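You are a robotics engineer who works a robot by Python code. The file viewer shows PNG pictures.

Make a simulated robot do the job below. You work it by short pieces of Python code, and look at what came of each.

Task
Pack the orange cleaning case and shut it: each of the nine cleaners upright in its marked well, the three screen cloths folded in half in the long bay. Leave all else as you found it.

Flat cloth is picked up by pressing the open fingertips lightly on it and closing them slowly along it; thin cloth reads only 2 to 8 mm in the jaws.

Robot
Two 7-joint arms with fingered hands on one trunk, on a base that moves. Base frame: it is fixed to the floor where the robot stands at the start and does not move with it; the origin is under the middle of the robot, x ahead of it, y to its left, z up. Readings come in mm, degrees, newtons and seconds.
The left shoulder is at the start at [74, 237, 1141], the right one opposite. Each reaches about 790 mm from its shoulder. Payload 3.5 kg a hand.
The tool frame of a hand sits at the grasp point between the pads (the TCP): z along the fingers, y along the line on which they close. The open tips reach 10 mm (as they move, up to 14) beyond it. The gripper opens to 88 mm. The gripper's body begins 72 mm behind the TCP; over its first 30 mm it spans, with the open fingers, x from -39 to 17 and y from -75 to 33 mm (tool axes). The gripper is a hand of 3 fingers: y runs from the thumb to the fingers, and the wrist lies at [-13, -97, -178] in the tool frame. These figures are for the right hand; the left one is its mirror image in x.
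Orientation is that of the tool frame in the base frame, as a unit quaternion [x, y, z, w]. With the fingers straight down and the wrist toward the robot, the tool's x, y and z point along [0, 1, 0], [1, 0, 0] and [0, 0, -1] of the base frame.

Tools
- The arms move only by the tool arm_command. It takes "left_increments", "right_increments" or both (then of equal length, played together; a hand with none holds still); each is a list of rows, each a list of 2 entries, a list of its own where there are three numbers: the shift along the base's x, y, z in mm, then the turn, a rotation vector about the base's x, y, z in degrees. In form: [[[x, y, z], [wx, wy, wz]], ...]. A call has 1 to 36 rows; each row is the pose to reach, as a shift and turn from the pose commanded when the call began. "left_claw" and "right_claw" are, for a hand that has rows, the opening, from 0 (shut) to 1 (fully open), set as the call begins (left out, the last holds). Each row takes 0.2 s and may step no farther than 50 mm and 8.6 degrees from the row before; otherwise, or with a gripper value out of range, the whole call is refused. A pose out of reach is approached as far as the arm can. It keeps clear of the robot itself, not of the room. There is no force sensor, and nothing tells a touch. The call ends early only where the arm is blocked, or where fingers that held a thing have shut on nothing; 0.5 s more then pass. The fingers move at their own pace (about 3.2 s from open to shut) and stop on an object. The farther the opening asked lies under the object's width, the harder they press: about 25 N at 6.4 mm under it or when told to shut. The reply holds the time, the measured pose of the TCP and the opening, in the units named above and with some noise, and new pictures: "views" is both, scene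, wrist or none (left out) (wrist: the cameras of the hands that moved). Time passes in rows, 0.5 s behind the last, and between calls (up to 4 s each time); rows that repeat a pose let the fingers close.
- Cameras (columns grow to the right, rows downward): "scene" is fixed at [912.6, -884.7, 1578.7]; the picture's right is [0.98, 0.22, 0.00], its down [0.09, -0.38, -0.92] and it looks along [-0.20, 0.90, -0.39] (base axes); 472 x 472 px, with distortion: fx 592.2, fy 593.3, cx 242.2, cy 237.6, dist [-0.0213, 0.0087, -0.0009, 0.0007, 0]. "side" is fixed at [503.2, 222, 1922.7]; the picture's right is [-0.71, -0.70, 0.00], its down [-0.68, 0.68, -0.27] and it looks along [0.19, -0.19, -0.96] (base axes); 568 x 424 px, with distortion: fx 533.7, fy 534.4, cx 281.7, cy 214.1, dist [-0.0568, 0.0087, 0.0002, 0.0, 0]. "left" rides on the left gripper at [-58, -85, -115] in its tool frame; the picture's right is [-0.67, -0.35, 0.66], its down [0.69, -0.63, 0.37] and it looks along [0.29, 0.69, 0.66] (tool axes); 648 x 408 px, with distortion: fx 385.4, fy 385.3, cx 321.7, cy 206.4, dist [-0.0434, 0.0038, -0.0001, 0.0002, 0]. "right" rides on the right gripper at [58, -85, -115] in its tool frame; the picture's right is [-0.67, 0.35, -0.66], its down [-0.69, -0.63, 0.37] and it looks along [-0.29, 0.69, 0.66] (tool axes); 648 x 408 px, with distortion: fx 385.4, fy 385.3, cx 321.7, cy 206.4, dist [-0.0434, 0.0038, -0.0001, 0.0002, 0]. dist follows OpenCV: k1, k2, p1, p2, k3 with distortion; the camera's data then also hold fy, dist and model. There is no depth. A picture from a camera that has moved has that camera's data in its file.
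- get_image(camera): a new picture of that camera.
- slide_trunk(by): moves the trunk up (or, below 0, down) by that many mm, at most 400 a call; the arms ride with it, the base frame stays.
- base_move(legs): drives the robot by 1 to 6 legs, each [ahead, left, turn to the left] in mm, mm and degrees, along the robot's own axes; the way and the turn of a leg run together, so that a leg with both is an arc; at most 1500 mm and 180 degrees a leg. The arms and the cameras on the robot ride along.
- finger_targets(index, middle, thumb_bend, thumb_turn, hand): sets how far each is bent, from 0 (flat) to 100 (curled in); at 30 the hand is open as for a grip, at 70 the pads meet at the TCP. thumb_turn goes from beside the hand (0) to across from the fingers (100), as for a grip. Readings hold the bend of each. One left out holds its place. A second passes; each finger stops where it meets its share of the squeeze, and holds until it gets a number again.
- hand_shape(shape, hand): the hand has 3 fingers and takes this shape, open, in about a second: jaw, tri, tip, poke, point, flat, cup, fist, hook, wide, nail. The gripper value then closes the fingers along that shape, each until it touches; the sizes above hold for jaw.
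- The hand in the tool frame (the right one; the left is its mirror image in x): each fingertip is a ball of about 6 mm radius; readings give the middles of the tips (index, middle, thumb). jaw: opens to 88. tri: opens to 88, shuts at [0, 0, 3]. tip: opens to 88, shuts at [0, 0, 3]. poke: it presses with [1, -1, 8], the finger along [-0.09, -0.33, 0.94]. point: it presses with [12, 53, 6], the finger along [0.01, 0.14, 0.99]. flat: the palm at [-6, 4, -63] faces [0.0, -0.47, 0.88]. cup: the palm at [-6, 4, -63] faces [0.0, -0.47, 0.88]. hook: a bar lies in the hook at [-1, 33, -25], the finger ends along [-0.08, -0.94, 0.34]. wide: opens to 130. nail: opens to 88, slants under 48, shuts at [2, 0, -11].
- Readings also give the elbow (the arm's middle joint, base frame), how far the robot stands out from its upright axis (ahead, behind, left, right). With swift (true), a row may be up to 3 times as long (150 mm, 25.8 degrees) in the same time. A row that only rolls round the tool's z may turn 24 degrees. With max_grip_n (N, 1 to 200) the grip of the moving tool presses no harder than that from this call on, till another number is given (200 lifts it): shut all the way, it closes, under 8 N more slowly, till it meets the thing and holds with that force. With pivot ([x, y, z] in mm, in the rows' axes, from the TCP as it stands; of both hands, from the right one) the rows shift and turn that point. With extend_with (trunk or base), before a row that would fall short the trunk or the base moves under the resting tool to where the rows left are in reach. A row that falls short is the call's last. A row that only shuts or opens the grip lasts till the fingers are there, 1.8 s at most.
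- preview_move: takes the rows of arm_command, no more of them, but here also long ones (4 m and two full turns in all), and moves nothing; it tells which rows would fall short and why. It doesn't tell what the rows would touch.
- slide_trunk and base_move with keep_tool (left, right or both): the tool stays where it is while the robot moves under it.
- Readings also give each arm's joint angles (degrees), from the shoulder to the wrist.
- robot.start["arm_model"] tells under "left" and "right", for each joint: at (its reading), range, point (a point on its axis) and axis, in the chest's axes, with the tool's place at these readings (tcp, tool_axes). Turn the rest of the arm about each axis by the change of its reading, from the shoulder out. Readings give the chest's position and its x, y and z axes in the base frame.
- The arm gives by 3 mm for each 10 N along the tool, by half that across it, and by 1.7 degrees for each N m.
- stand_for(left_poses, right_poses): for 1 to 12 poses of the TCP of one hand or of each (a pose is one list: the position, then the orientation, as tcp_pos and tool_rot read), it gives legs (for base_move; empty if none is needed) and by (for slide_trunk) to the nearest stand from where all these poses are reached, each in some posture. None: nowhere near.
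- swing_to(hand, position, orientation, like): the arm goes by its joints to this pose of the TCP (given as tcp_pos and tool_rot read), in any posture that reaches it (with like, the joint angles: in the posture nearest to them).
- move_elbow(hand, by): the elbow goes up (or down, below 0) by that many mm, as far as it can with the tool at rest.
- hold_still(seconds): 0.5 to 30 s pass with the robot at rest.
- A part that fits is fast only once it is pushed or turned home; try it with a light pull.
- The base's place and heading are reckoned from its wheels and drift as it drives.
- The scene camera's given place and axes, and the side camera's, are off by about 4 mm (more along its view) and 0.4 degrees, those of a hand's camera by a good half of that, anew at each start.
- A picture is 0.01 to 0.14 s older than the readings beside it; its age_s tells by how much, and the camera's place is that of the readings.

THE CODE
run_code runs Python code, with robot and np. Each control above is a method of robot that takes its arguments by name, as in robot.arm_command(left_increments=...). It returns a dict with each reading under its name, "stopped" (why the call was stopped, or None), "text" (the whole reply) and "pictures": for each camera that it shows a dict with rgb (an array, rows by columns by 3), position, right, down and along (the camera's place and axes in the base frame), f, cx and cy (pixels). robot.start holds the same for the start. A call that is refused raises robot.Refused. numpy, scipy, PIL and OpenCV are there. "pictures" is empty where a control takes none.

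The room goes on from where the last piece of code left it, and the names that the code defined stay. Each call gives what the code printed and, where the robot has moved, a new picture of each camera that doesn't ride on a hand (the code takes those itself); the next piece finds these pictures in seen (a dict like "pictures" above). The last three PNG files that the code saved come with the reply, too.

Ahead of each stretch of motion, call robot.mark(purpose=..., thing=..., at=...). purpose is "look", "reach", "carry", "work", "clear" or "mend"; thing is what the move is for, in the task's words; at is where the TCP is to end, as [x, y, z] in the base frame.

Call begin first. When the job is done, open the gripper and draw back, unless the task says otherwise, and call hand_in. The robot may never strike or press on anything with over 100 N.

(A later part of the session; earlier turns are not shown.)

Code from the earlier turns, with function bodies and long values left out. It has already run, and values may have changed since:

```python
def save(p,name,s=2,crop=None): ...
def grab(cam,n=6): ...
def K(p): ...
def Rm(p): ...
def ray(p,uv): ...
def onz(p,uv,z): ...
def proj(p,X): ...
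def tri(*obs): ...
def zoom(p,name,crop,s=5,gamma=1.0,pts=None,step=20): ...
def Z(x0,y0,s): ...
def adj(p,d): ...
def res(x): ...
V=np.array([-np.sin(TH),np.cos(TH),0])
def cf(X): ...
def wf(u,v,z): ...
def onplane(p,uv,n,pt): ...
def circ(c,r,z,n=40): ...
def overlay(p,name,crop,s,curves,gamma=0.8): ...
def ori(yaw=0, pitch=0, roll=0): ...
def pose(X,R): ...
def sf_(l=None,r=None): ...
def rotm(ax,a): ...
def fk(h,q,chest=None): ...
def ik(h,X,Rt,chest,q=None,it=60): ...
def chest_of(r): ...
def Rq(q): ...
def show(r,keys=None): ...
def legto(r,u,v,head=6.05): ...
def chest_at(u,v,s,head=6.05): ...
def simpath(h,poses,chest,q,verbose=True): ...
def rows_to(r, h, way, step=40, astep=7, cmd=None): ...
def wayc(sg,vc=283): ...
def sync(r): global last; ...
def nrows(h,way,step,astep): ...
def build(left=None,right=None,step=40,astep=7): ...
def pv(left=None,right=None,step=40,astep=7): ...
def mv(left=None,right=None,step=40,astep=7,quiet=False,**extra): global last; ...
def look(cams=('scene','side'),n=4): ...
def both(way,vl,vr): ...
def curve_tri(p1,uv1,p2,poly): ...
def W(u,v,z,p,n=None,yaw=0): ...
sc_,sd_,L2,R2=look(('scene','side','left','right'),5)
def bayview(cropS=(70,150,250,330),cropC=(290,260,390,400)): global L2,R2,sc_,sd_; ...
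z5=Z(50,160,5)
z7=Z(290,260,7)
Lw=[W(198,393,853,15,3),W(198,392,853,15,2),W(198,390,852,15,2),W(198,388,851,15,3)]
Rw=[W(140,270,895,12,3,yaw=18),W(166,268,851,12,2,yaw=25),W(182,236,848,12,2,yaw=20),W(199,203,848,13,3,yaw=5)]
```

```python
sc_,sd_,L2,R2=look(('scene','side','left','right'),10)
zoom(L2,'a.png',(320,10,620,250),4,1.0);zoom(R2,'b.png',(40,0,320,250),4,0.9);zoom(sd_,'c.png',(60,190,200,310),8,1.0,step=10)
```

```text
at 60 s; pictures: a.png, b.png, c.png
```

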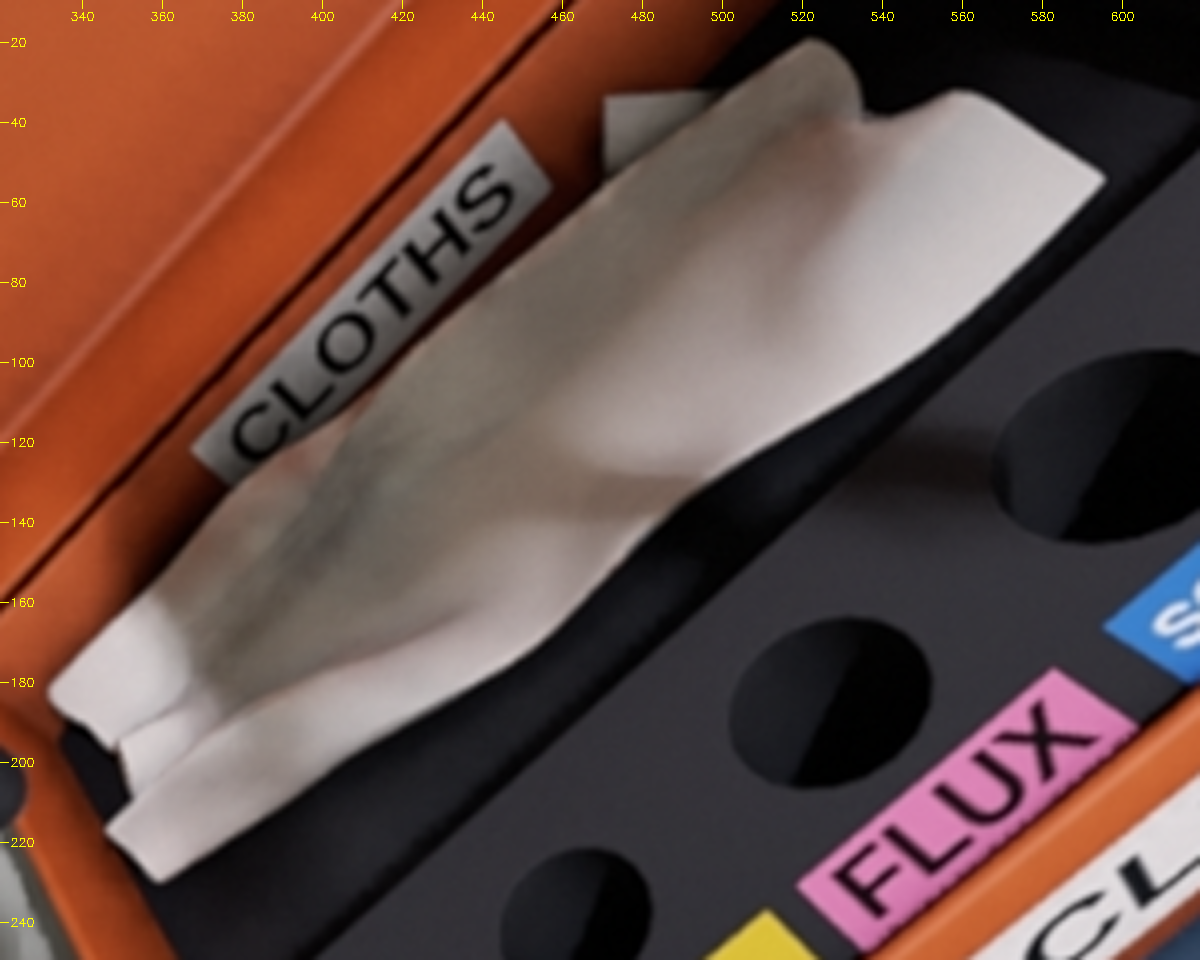

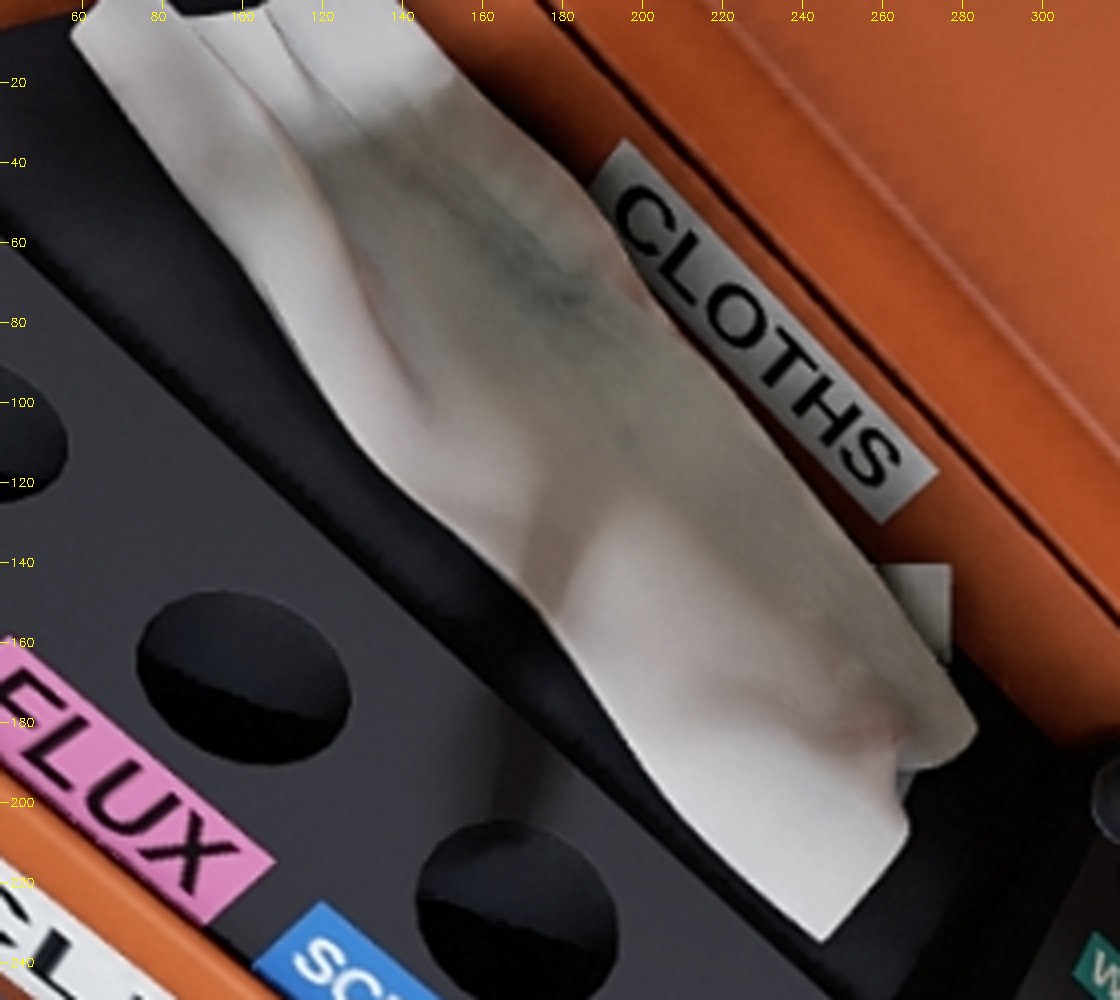

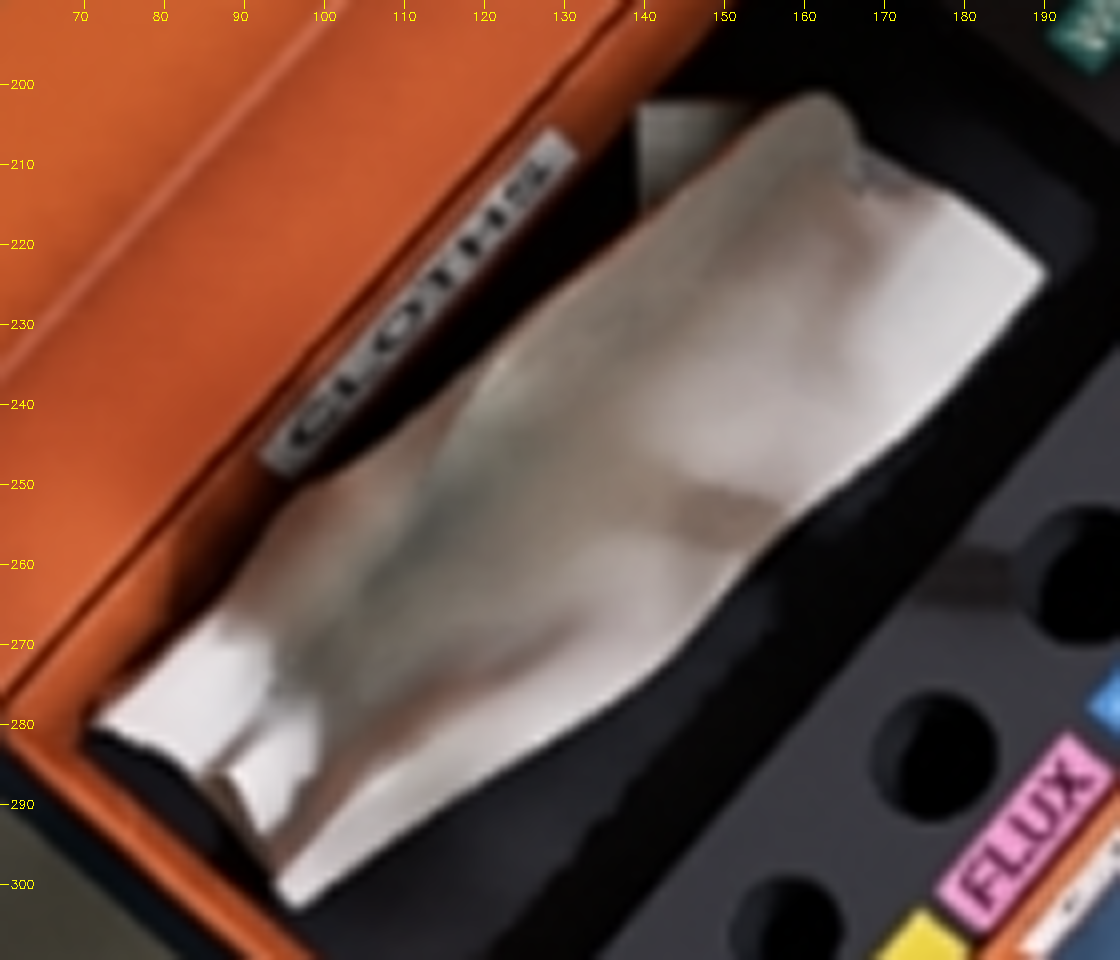

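```python
zs=Z(60,190,8);zl=Z(320,10,4);zr=Z(40,0,4);zc=Z(280,280,7)
def T(nm,*o):
    X,e=tri(*o);print(nm,cf(X),e)
T('fold R end',(sd_,zs(1047,273)),(L2,zl(1106,178)),(R2,zr(822,942)))
T('fold L end',(sd_,zs(297,910)),(L2,zl(160,882)),(R2,zr(72,35)))
T('fold L end2',(sd_,zs(275,880)),(L2,zl(106,830)),(sc_,zc(390,170)))
T('top L corner',(sd_,zs(93,720)),(L2,zl(48,692)),(sc_,zc(583,192)))
T('bottom R corner',(sd_,zs(638,103)),(L2,zl(605,97)),(R2,zr(950,565)),(sc_,zc(628,522)))
T('ridge R',(sd_,zs(822,93)),(L2,zl(815,38)),(R2,zr(977,730)))
T('hump R',(sd_,zs(950,195)),(L2,zl(960,90)),(R2,zr(908,830)))
polyS=[zc(*p) for p in [(270,605),(272,510),(292,430),(300,350),(335,280),(385,215)]]
for p in [(950,390),(800,510),(690,640),(560,745),(400,850)]: print(curve_tri(sd_,zs(*p),sc_,polyS),curve_tri(sd_,zs(*p),L2,[zl(*q) for q in [(1106,178),(950,330),(700,490),(540,645),(350,765),(160,882)]]))
polyL=[zl(*p) for p in [(106,830),(230,715),(350,660),(470,610)]]
for p in [(330,800),(420,705),(560,635)]: print('lip',curve_tri(sd_,zs(*p),R2,[zr(*q) for q in [(185,15),(280,125),(330,230),(375,335),(430,410)]]))
```

```text
fold R end [113.3 182.7 835.3] [1.1, 0.3, 1.0]
fold L end [151.8 427.6 838.3] [0.9, 0.6, 0.9]
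fold L end2 [153.9 422.8 860.2] [1.1, 1.6, 1.3]
top L corner [220.3 422.8 854.3] [0.6, 0.6, 0.4]
bottom R corner [220.3 217.5 857.4] [1.7, 0.6, 1.2, 0.4]
ridge R [187.  184.5 851.4] [1.3, 0.3, 1.0]
hump R [142.3 184.7 851.9] [1.8, 0.6, 1.3]
(0.1, array([113.3, 221.1, 831.8])) (0.3, array([112.4, 221.5, 835. ]))
(0.1, array([118.6, 269.7, 845.9])) (0.7, array([120.3, 270.2, 840.8]))
(0.1, array([121.2, 312.8, 835.1])) (0.3, array([118.9, 312.8, 842.8]))
(0.0, array([127.9, 353.6, 839.4])) (0.8, array([127. , 352.7, 842.4]))
(0.5, array([142.2, 399.1, 839.7])) (0.5, array([141.1, 399.4, 841.1]))
lip (0.0, array([158.4, 399. , 857.2]))
lip (0.2, array([163.9, 368.7, 837.8]))
lip (0.3, array([147.1, 333. , 839.2]))
at 60 s; pictures: none, as the robot has not moved
```

```python
robot.mark(purpose='mend',thing='white screen cloth',at=wf(130,208,845).round().tolist())
Lw=[W(110,392,930,3),W(151,396,880,1),W(151,396,850,1,2),W(151,396,843.3,1,1)]
Rw=[W(100,204,930,3),W(130,208,880,1),W(130,208,850,1,2),W(130,208,843.3,1,1)]
r=mv(Lw,Rw,left_claw=0.4,right_claw=0.54)
bayview((50,160,230,340),(280,260,400,390))
```

```text
left t 62.7 at [150.1 395.8 844.6] err [-0.8 -0.3  1.3] rot [-0.3 -0.4  0.3] w 35.1 tips [[-4.9, 24.4, 3.4], [8.9, 22.4, 3.6], [0.4, -25.2, 2.1]] q [ 85.  27. -46.  53.  62. -80.  63.]
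right t 62.7 at [129.7 207.2 844.7] err [-0.3 -0.8  1.4] rot [-0.  -0.3  0.1] w 46.4 tips [[5.6, 29.4, 2.9], [-8.1, 29.9, 3.4], [-0.2, -30.2, 1.7]] q [ 113.   34. -110.   61. -112.   50. -129.]
at 63 s; pictures: scene, side, b.png, a.png, c.png
```

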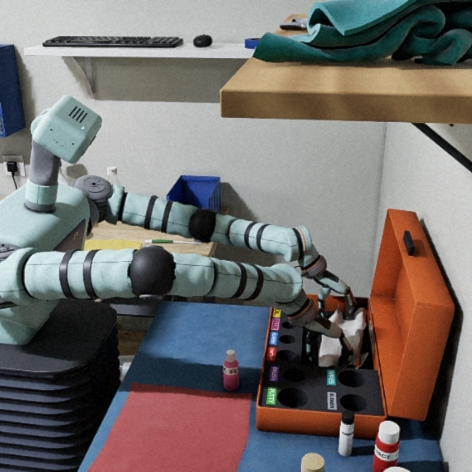

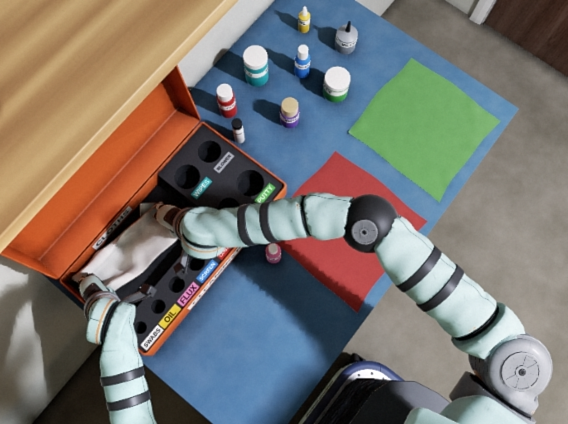

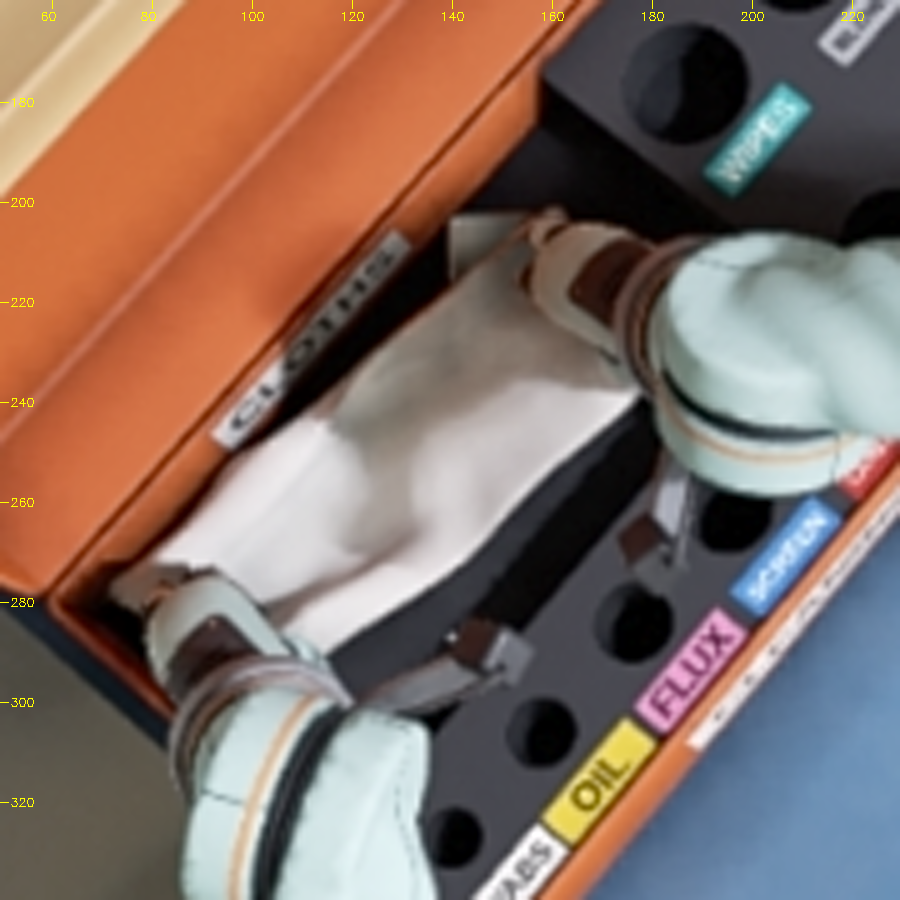

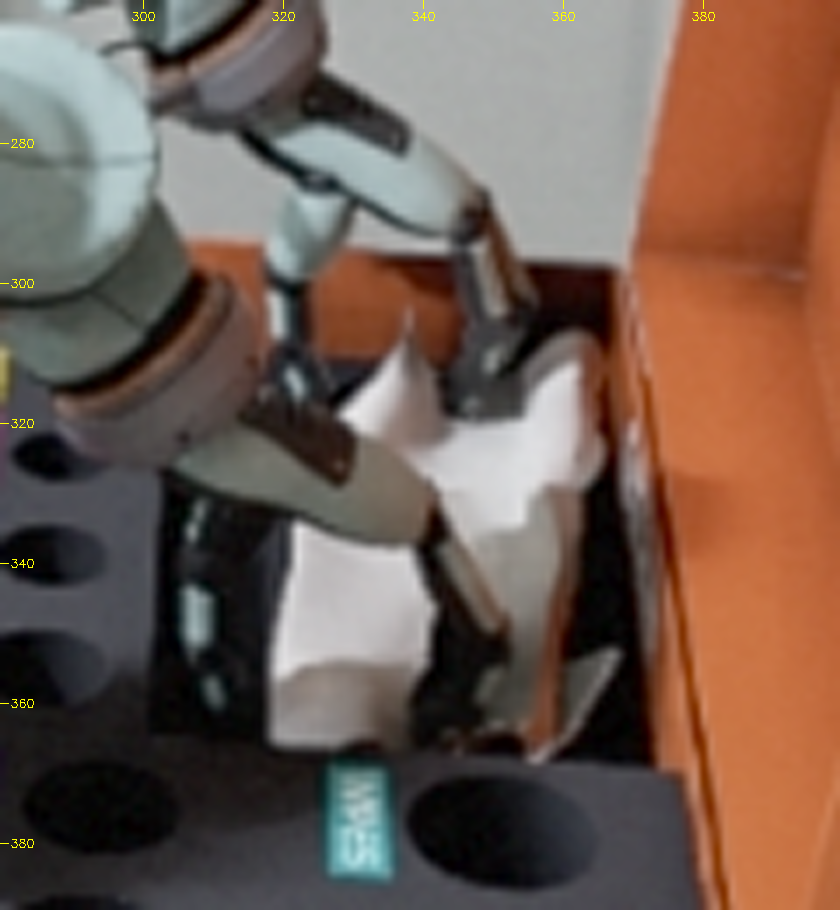

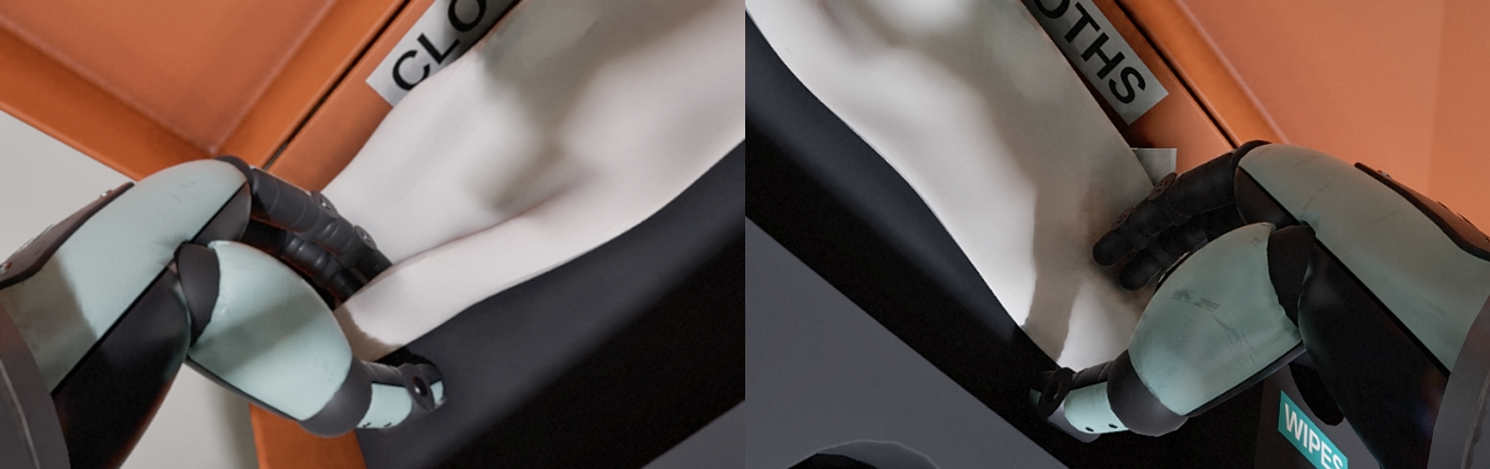

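```python
r=mv([W(151,396,843.3,1,1)],[W(130,208,843.3,1,1)],left_claw=0,right_claw=0,views='wrist')
im=np.concatenate([r['pictures']['left']['rgb'],r['pictures']['right']['rgb']],1);save(im,'d.png',1.15)
if min(r['left_gripper_width'],r['right_gripper_width'])>1.5:
    r=mv([W(151,395,865,2,2),W(160,388,930,12,3),W(170,384,975,22,2)],[W(131,207,865,2,2),W(152,200,930,12,3),W(170,195,975,22,2)])
    sc_,sd_,L2,R2=look(('scene','side','left','right'),5)
    zoom(sc_,'a.png',(300,240,400,390),7,0.7)
    im=np.concatenate([L2['rgb'],R2['rgb']],1);save(((im/255.)**0.75*255).astype(np.uint8),'c.png',1.15)
```

```text
left t 65.6 at [149.6 395.2 845.7] err [-1.3 -0.9  2.4] rot [-0.4 -0.2  0.3] w 0.0 tips [[-5.3, 1.8, 2.5], [8.4, 2.5, 3.4], [0.3, -8.7, 4.2]] q [ 86.  27. -46.  53.  63. -80.  63.]
right t 65.6 at [128.8 207.9 845.6] err [-1.2 -0.2  2.3] rot [ 0.1 -0.1  0.1] w 0.0 tips [[6.5, 3.1, 3.2], [-10.9, 0.8, 1.5], [1.4, -7.9, 3.4]] q [ 113.   34. -110.   61. -111.   50. -130.]
at 66 s; pictures: scene, side, d.png
```

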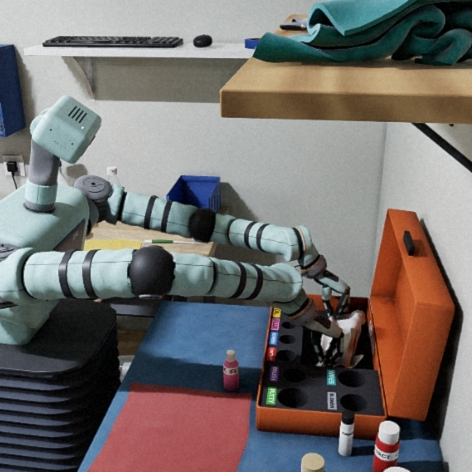

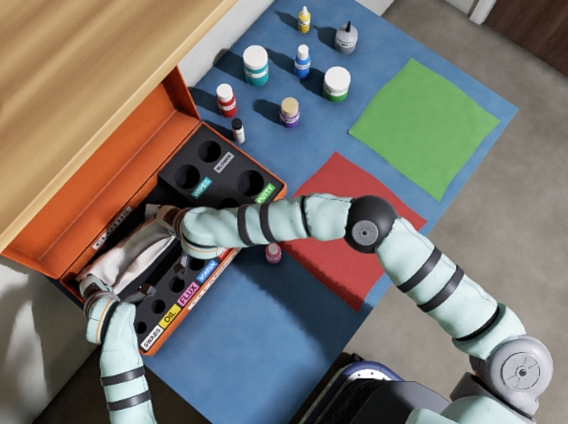

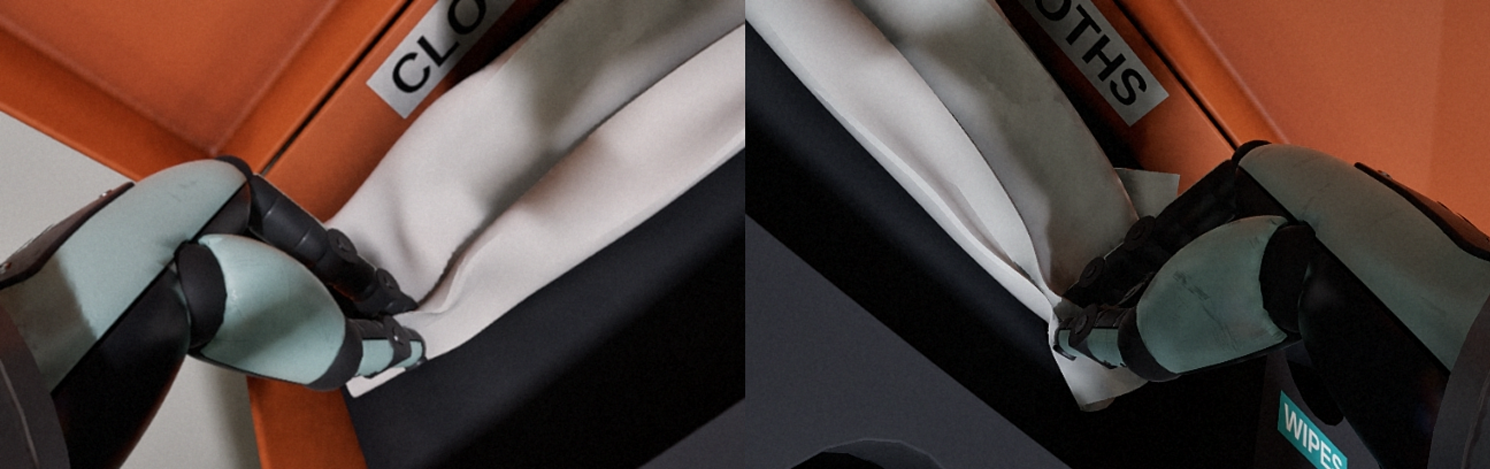

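```python
r=mv([W(151,395,875,3,2)],[W(133,207,875,3,2)])
bayview((50,160,230,340),(280,260,400,390))
```

```text
left t 66.5 at [150.4 394.6 874.6] err [-0.5 -0.4 -0.4] rot [-0.1  0.2  0.3] w 0.0 tips [[-5.3, 1.8, 2.5], [8.4, 2.5, 3.4], [0.3, -8.7, 4.2]] q [ 87.  29. -45.  57.  63. -84.  65.]
right t 66.5 at [133.1 206.5 874.7] err [ 0.2 -0.5 -0.3] rot [-0.1  0.2  0.3] w 0.0 tips [[6.5, 3.1, 3.2], [-10.9, 0.8, 1.5], [1.4, -7.9, 3.4]] q [ 116.   36. -110.   63. -112.   52. -130.]
at 67 s; pictures: scene, side, b.png, a.png, c.png
```

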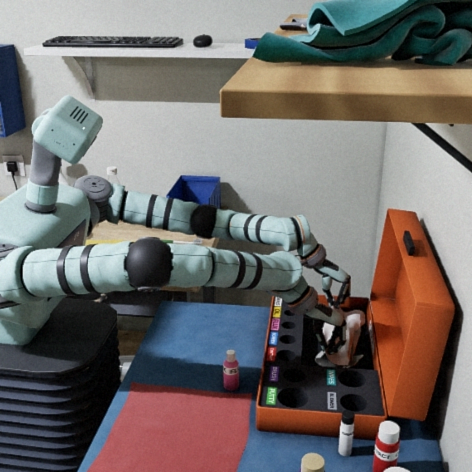

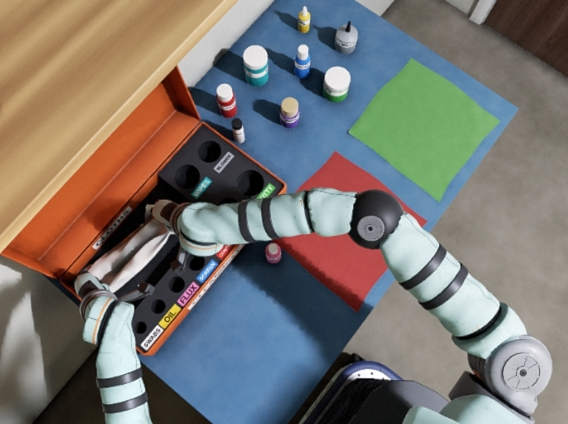

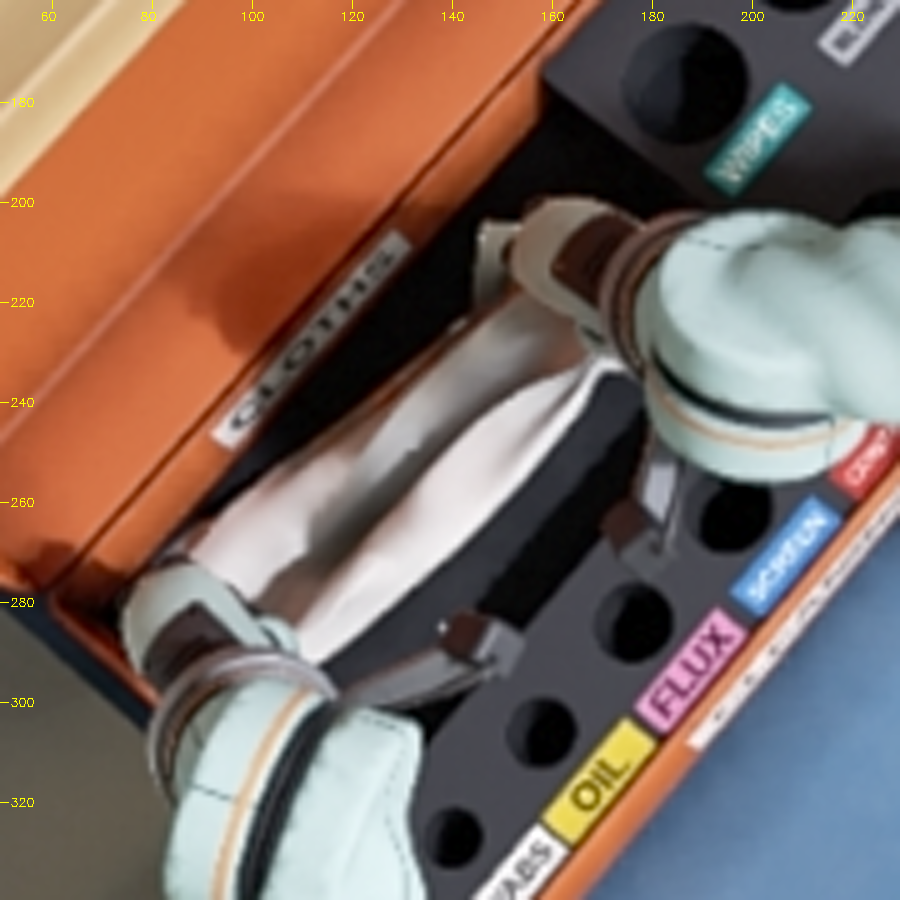

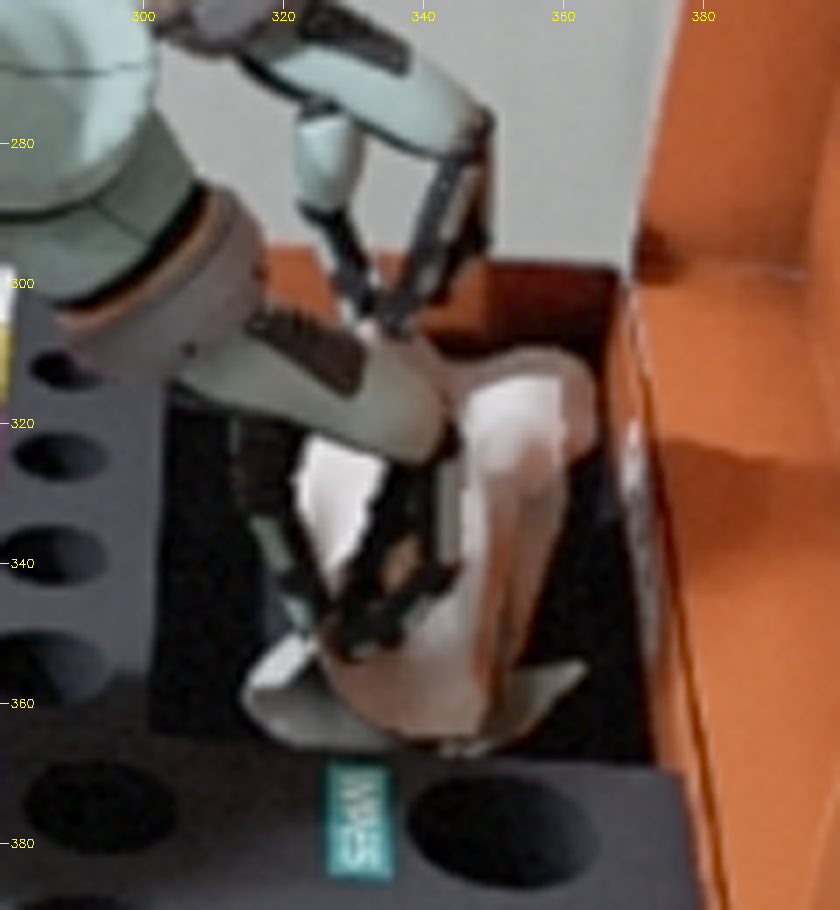

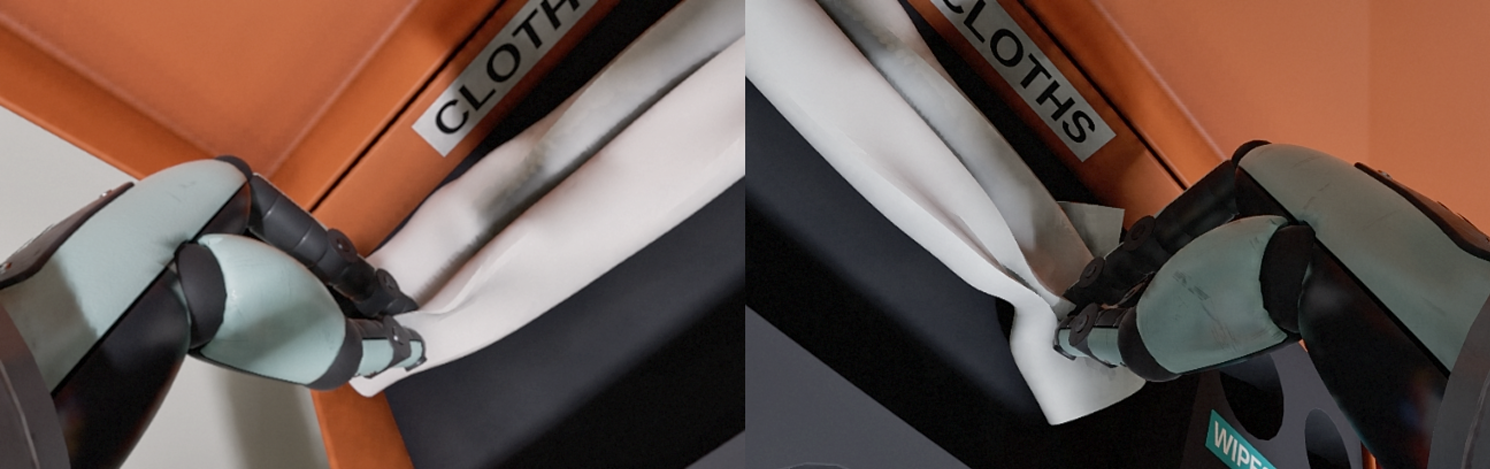

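```python
r=mv([W(155,390,940,12,2),W(160,385,1000,20,2)],[W(150,202,940,12,2),W(160,195,1000,20,2)])
bayview((50,160,230,340),(290,230,400,390))
```

```text
left t 68.6 at [159.7 385.2 998.5] err [-0.3  0.2 -1.5] rot [0.1 0.1 0.1] w 0.0 tips [[-5.3, 1.8, 2.5], [8.4, 2.5, 3.4], [0.3, -8.7, 4.2]] q [ 92.  34. -44.  70.  56. -85.  73.]
right t 68.6 at [159.3 194.3 999.8] err [-0.7 -0.8 -0.2] rot [0.1 0.2 0.1] w 0.0 tips [[6.5, 3.1, 3.2], [-10.9, 0.8, 1.5], [1.4, -7.9, 3.4]] q [ 126.   43. -112.   71. -126.   49. -117.]
at 70 s; pictures: scene, side, b.png, a.png, c.png
```

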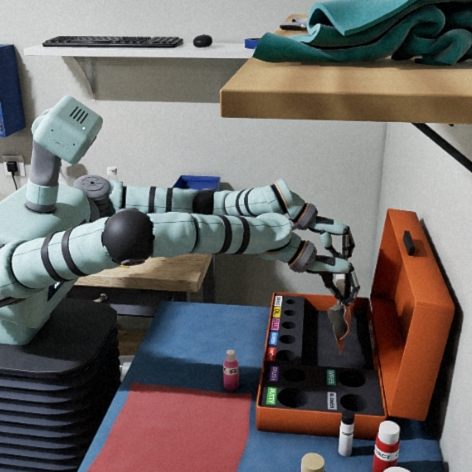

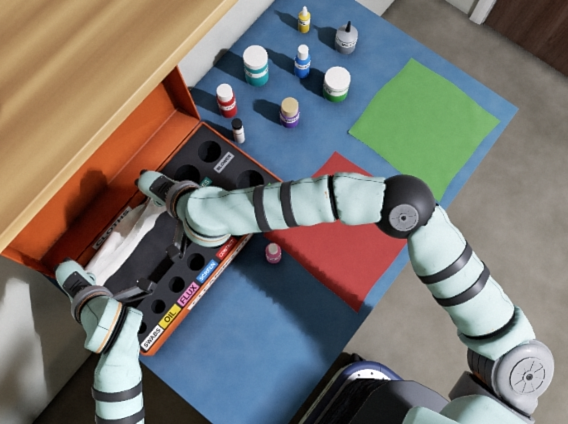

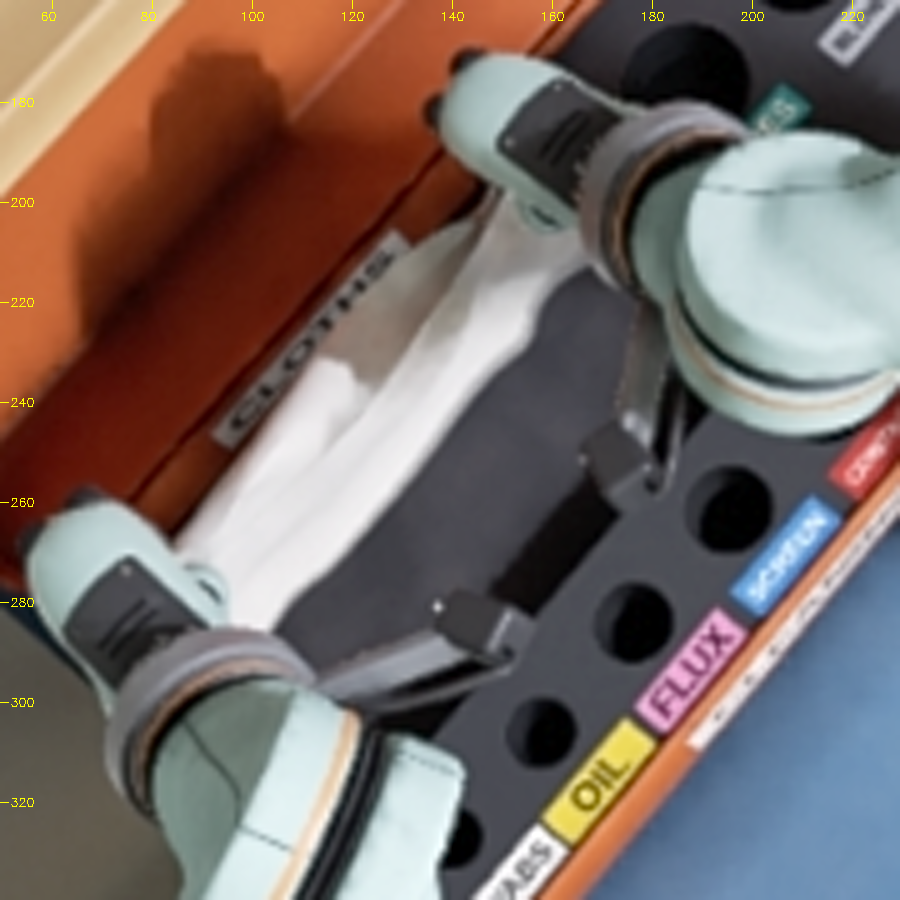

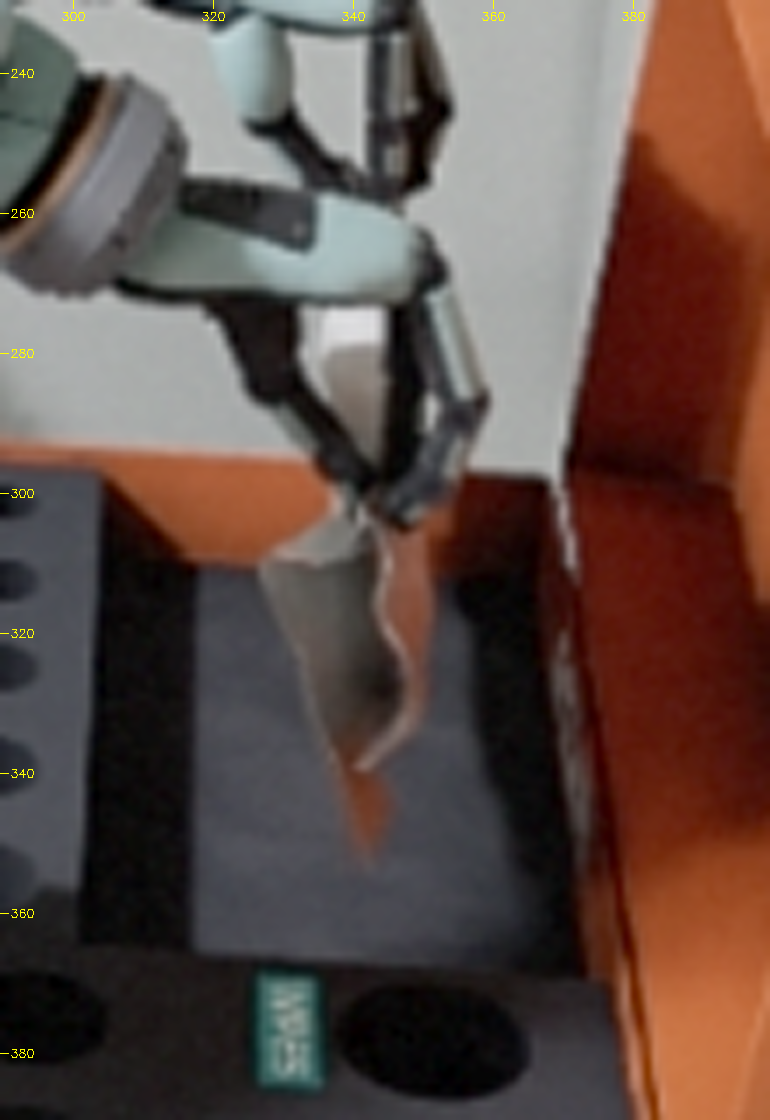

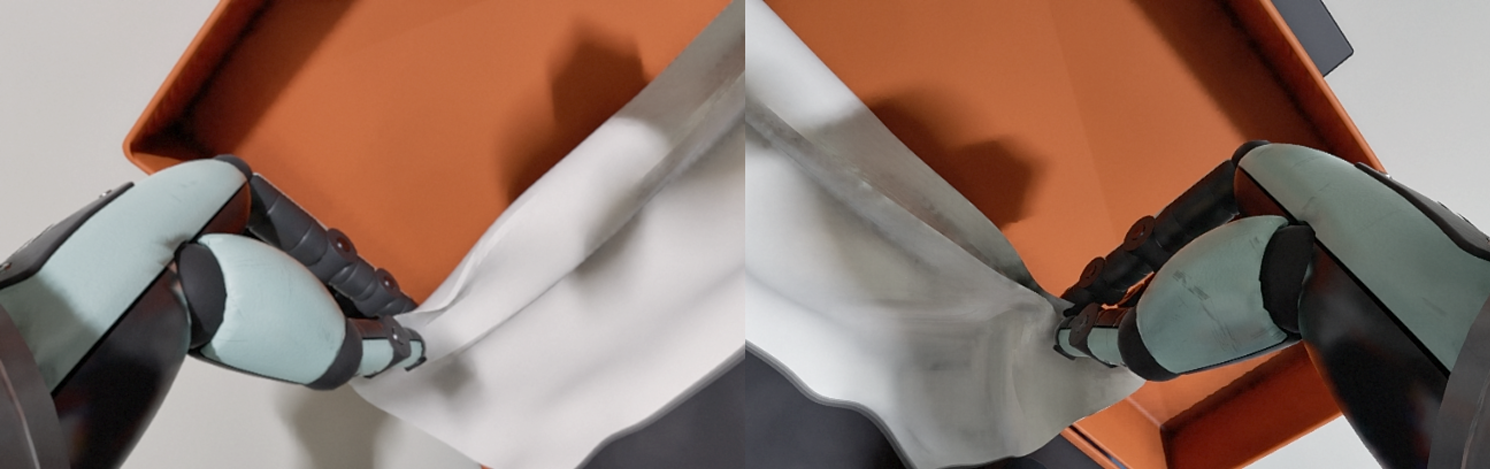

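```python
z7=Z(290,230,7)
print([cf(onplane(sc_,z7(*p),V,wf(0,172,0))) for p in [(370,870),(262,570),(355,768),(415,715),(375,520)]])
way=[(200,975,24,2),(216,950,25,2),(212,940,25,1),(190,925,25,2),(165,900,25,2),(148,877,24,2),(138,858,23,2)]
pv(*both(way,385,195))
r=mv(*both(way,385,195))
bayview((50,160,230,340),(280,260,400,390))
```

```text
[array([160. , 172. , 884.2]), array([123.1, 172. , 982.6]), array([153.4, 172. , 918.8]), array([169.2, 172. , 937.9]), array([ 153.7,  172. , 1000.8])]
every row is in reach
left t 74.3 at [137.4 384.6 856.9] err [-0.6 -0.5 -1.1] rot [-0.1 -0.   0.1] w 0.0 tips [[-5.3, 1.8, 2.5], [8.4, 2.5, 3.4], [0.3, -8.7, 4.2]] q [ 75.  34. -50.  79.  36. -75.  82.]
right t 74.3 at [138.1 194.5 857.7] err [ 0.1 -0.5 -0.3] rot [ 0.1 -0.   0.2] w 0.0 tips [[6.2, 0.8, 2.9], [-11.0, -0.3, 2.2], [1.4, -7.9, 3.4]] q [ 113.   40. -114.   80. -159.   52.  -87.]
at 74 s; pictures: scene, side, b.png, a.png, c.png
```

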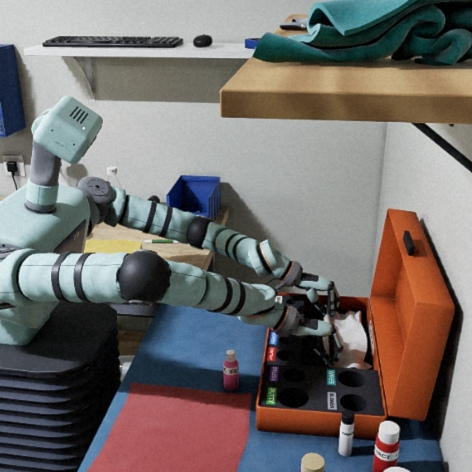

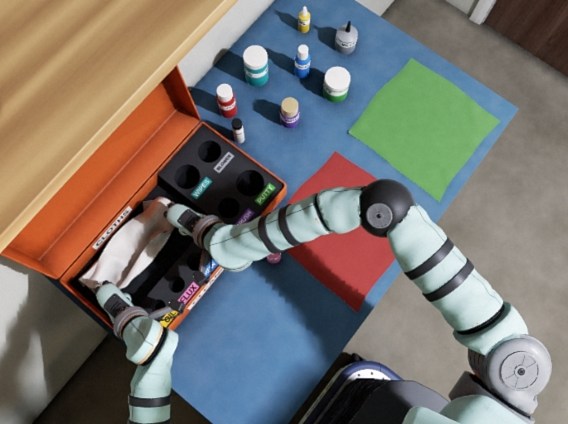

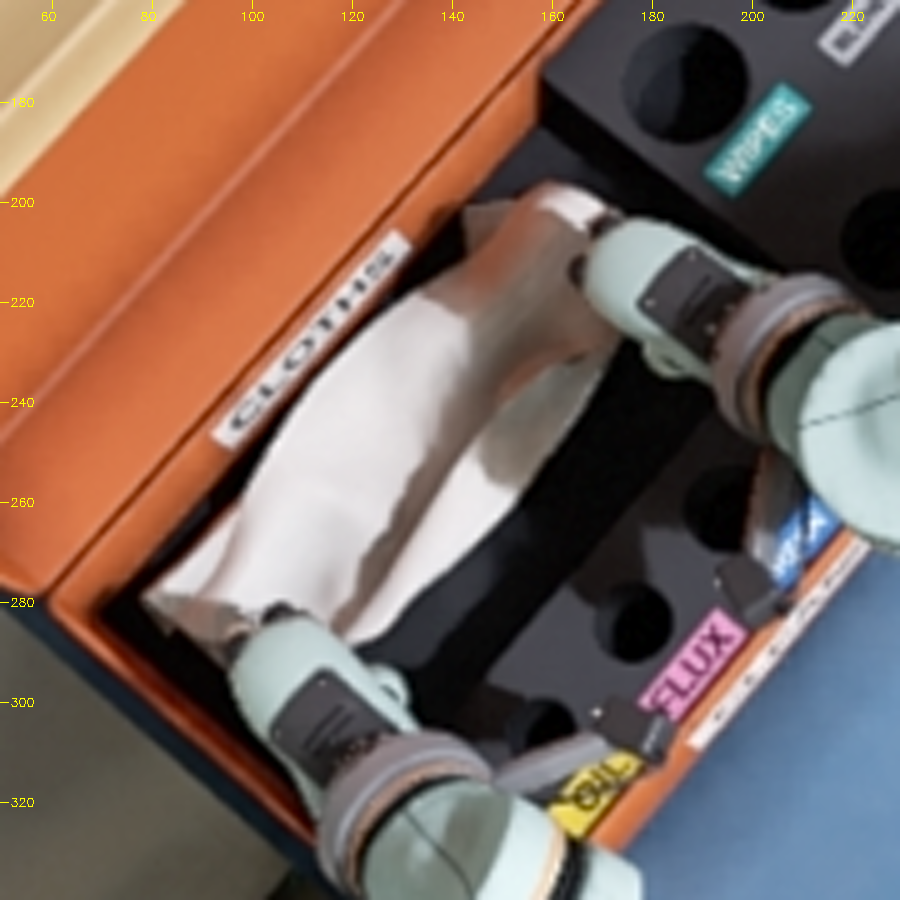

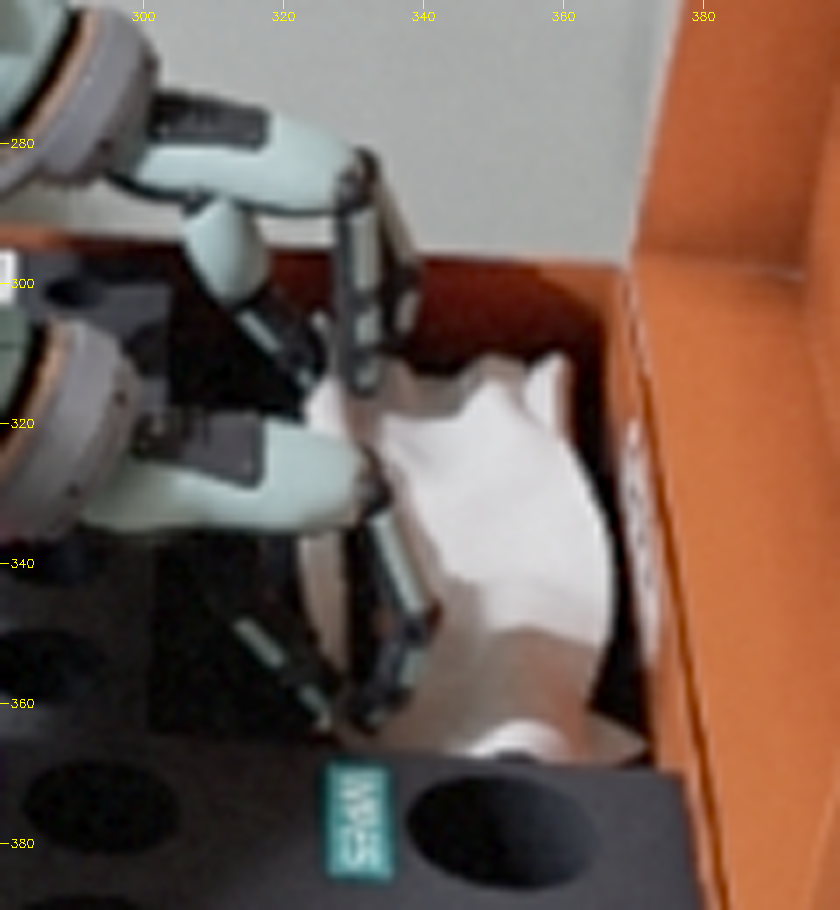

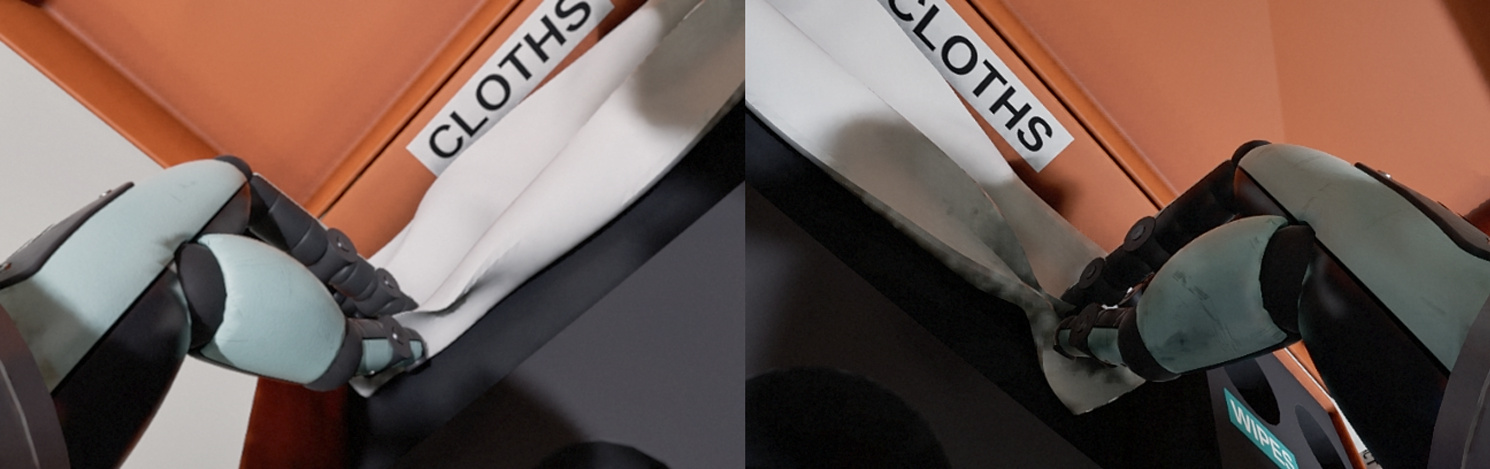

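```python
r=mv(*both([(126,856,20,2)],385,195))
r=mv(*both([(128,862,20,3),(135,895,14,2)],385,195),left_claw=0.28,right_claw=0.28)
r=mv(*both([(160,900,0,3)],382,204),left_claw=0.15,right_claw=0.15)
bayview((50,160,230,340),(280,260,400,390))
```

```text
left t 75.3 at [126.3 385.  855.4] err [ 0.3  0.1 -0.6] rot [ 0.1 -0.2  0.1] w 0.0 tips [[-5.3, 1.8, 2.5], [8.4, 2.5, 3.4], [0.3, -8.7, 4.2]] q [ 76.  35. -50.  81.  40. -78.  83.]
right t 75.3 at [126.6 194.5 855.2] err [ 0.7 -0.4 -0.8] rot [0.1 0.1 0.1] w 0.0 tips [[6.2, 2.0, 3.3], [-10.5, 1.3, 1.8], [1.4, -7.9, 3.4]] q [ 114.   41. -114.   81. -154.   52.  -90.]
left t 76.7 at [134.7 384.5 894.2] err [-0.3 -0.5 -0.8] rot [-0.2 -0.2  0. ] w 27.3 tips [[-4.9, 18.8, 2.8], [9.6, 19.1, 3.2], [0.1, -19.7, 2.4]] q [ 82.  34. -47.  75.  53. -84.  77.]
right t 76.7 at [135.5 194.8 894.1] err [ 0.5 -0.1 -0.9] rot [0.3 0.1 0.2] w 26.9 tips [[4.6, 18.3, 2.8], [-9.1, 18.8, 2.6], [-0.2, -19.1, 2.1]] q [ 119.   41. -114.   76. -133.   48. -107.]
left t 78.6 at [160.6 382.7 898.3] err [ 0.6  0.8 -1.7] rot [-0.2 -0.1  0.1] w 11.7 tips [[-5.1, 12.6, 3.7], [8.7, 12.2, 2.8], [0.4, -13.0, 2.9]] q [ 93.  24. -44.  46.  67. -85.  60.]
right t 78.6 at [160.5 203.8 899. ] err [ 0.5 -0.1 -1. ] rot [-0.   0.2  0.1] w 13.7 tips [[5.3, 11.6, 2.8], [-9.6, 11.7, 3.4], [-0.6, -12.4, 1.4]] q [ 115.   30. -107.   45.  -99.   57. -150.]
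at 79 s; pictures: scene, side, b.png, a.png, c.png
```

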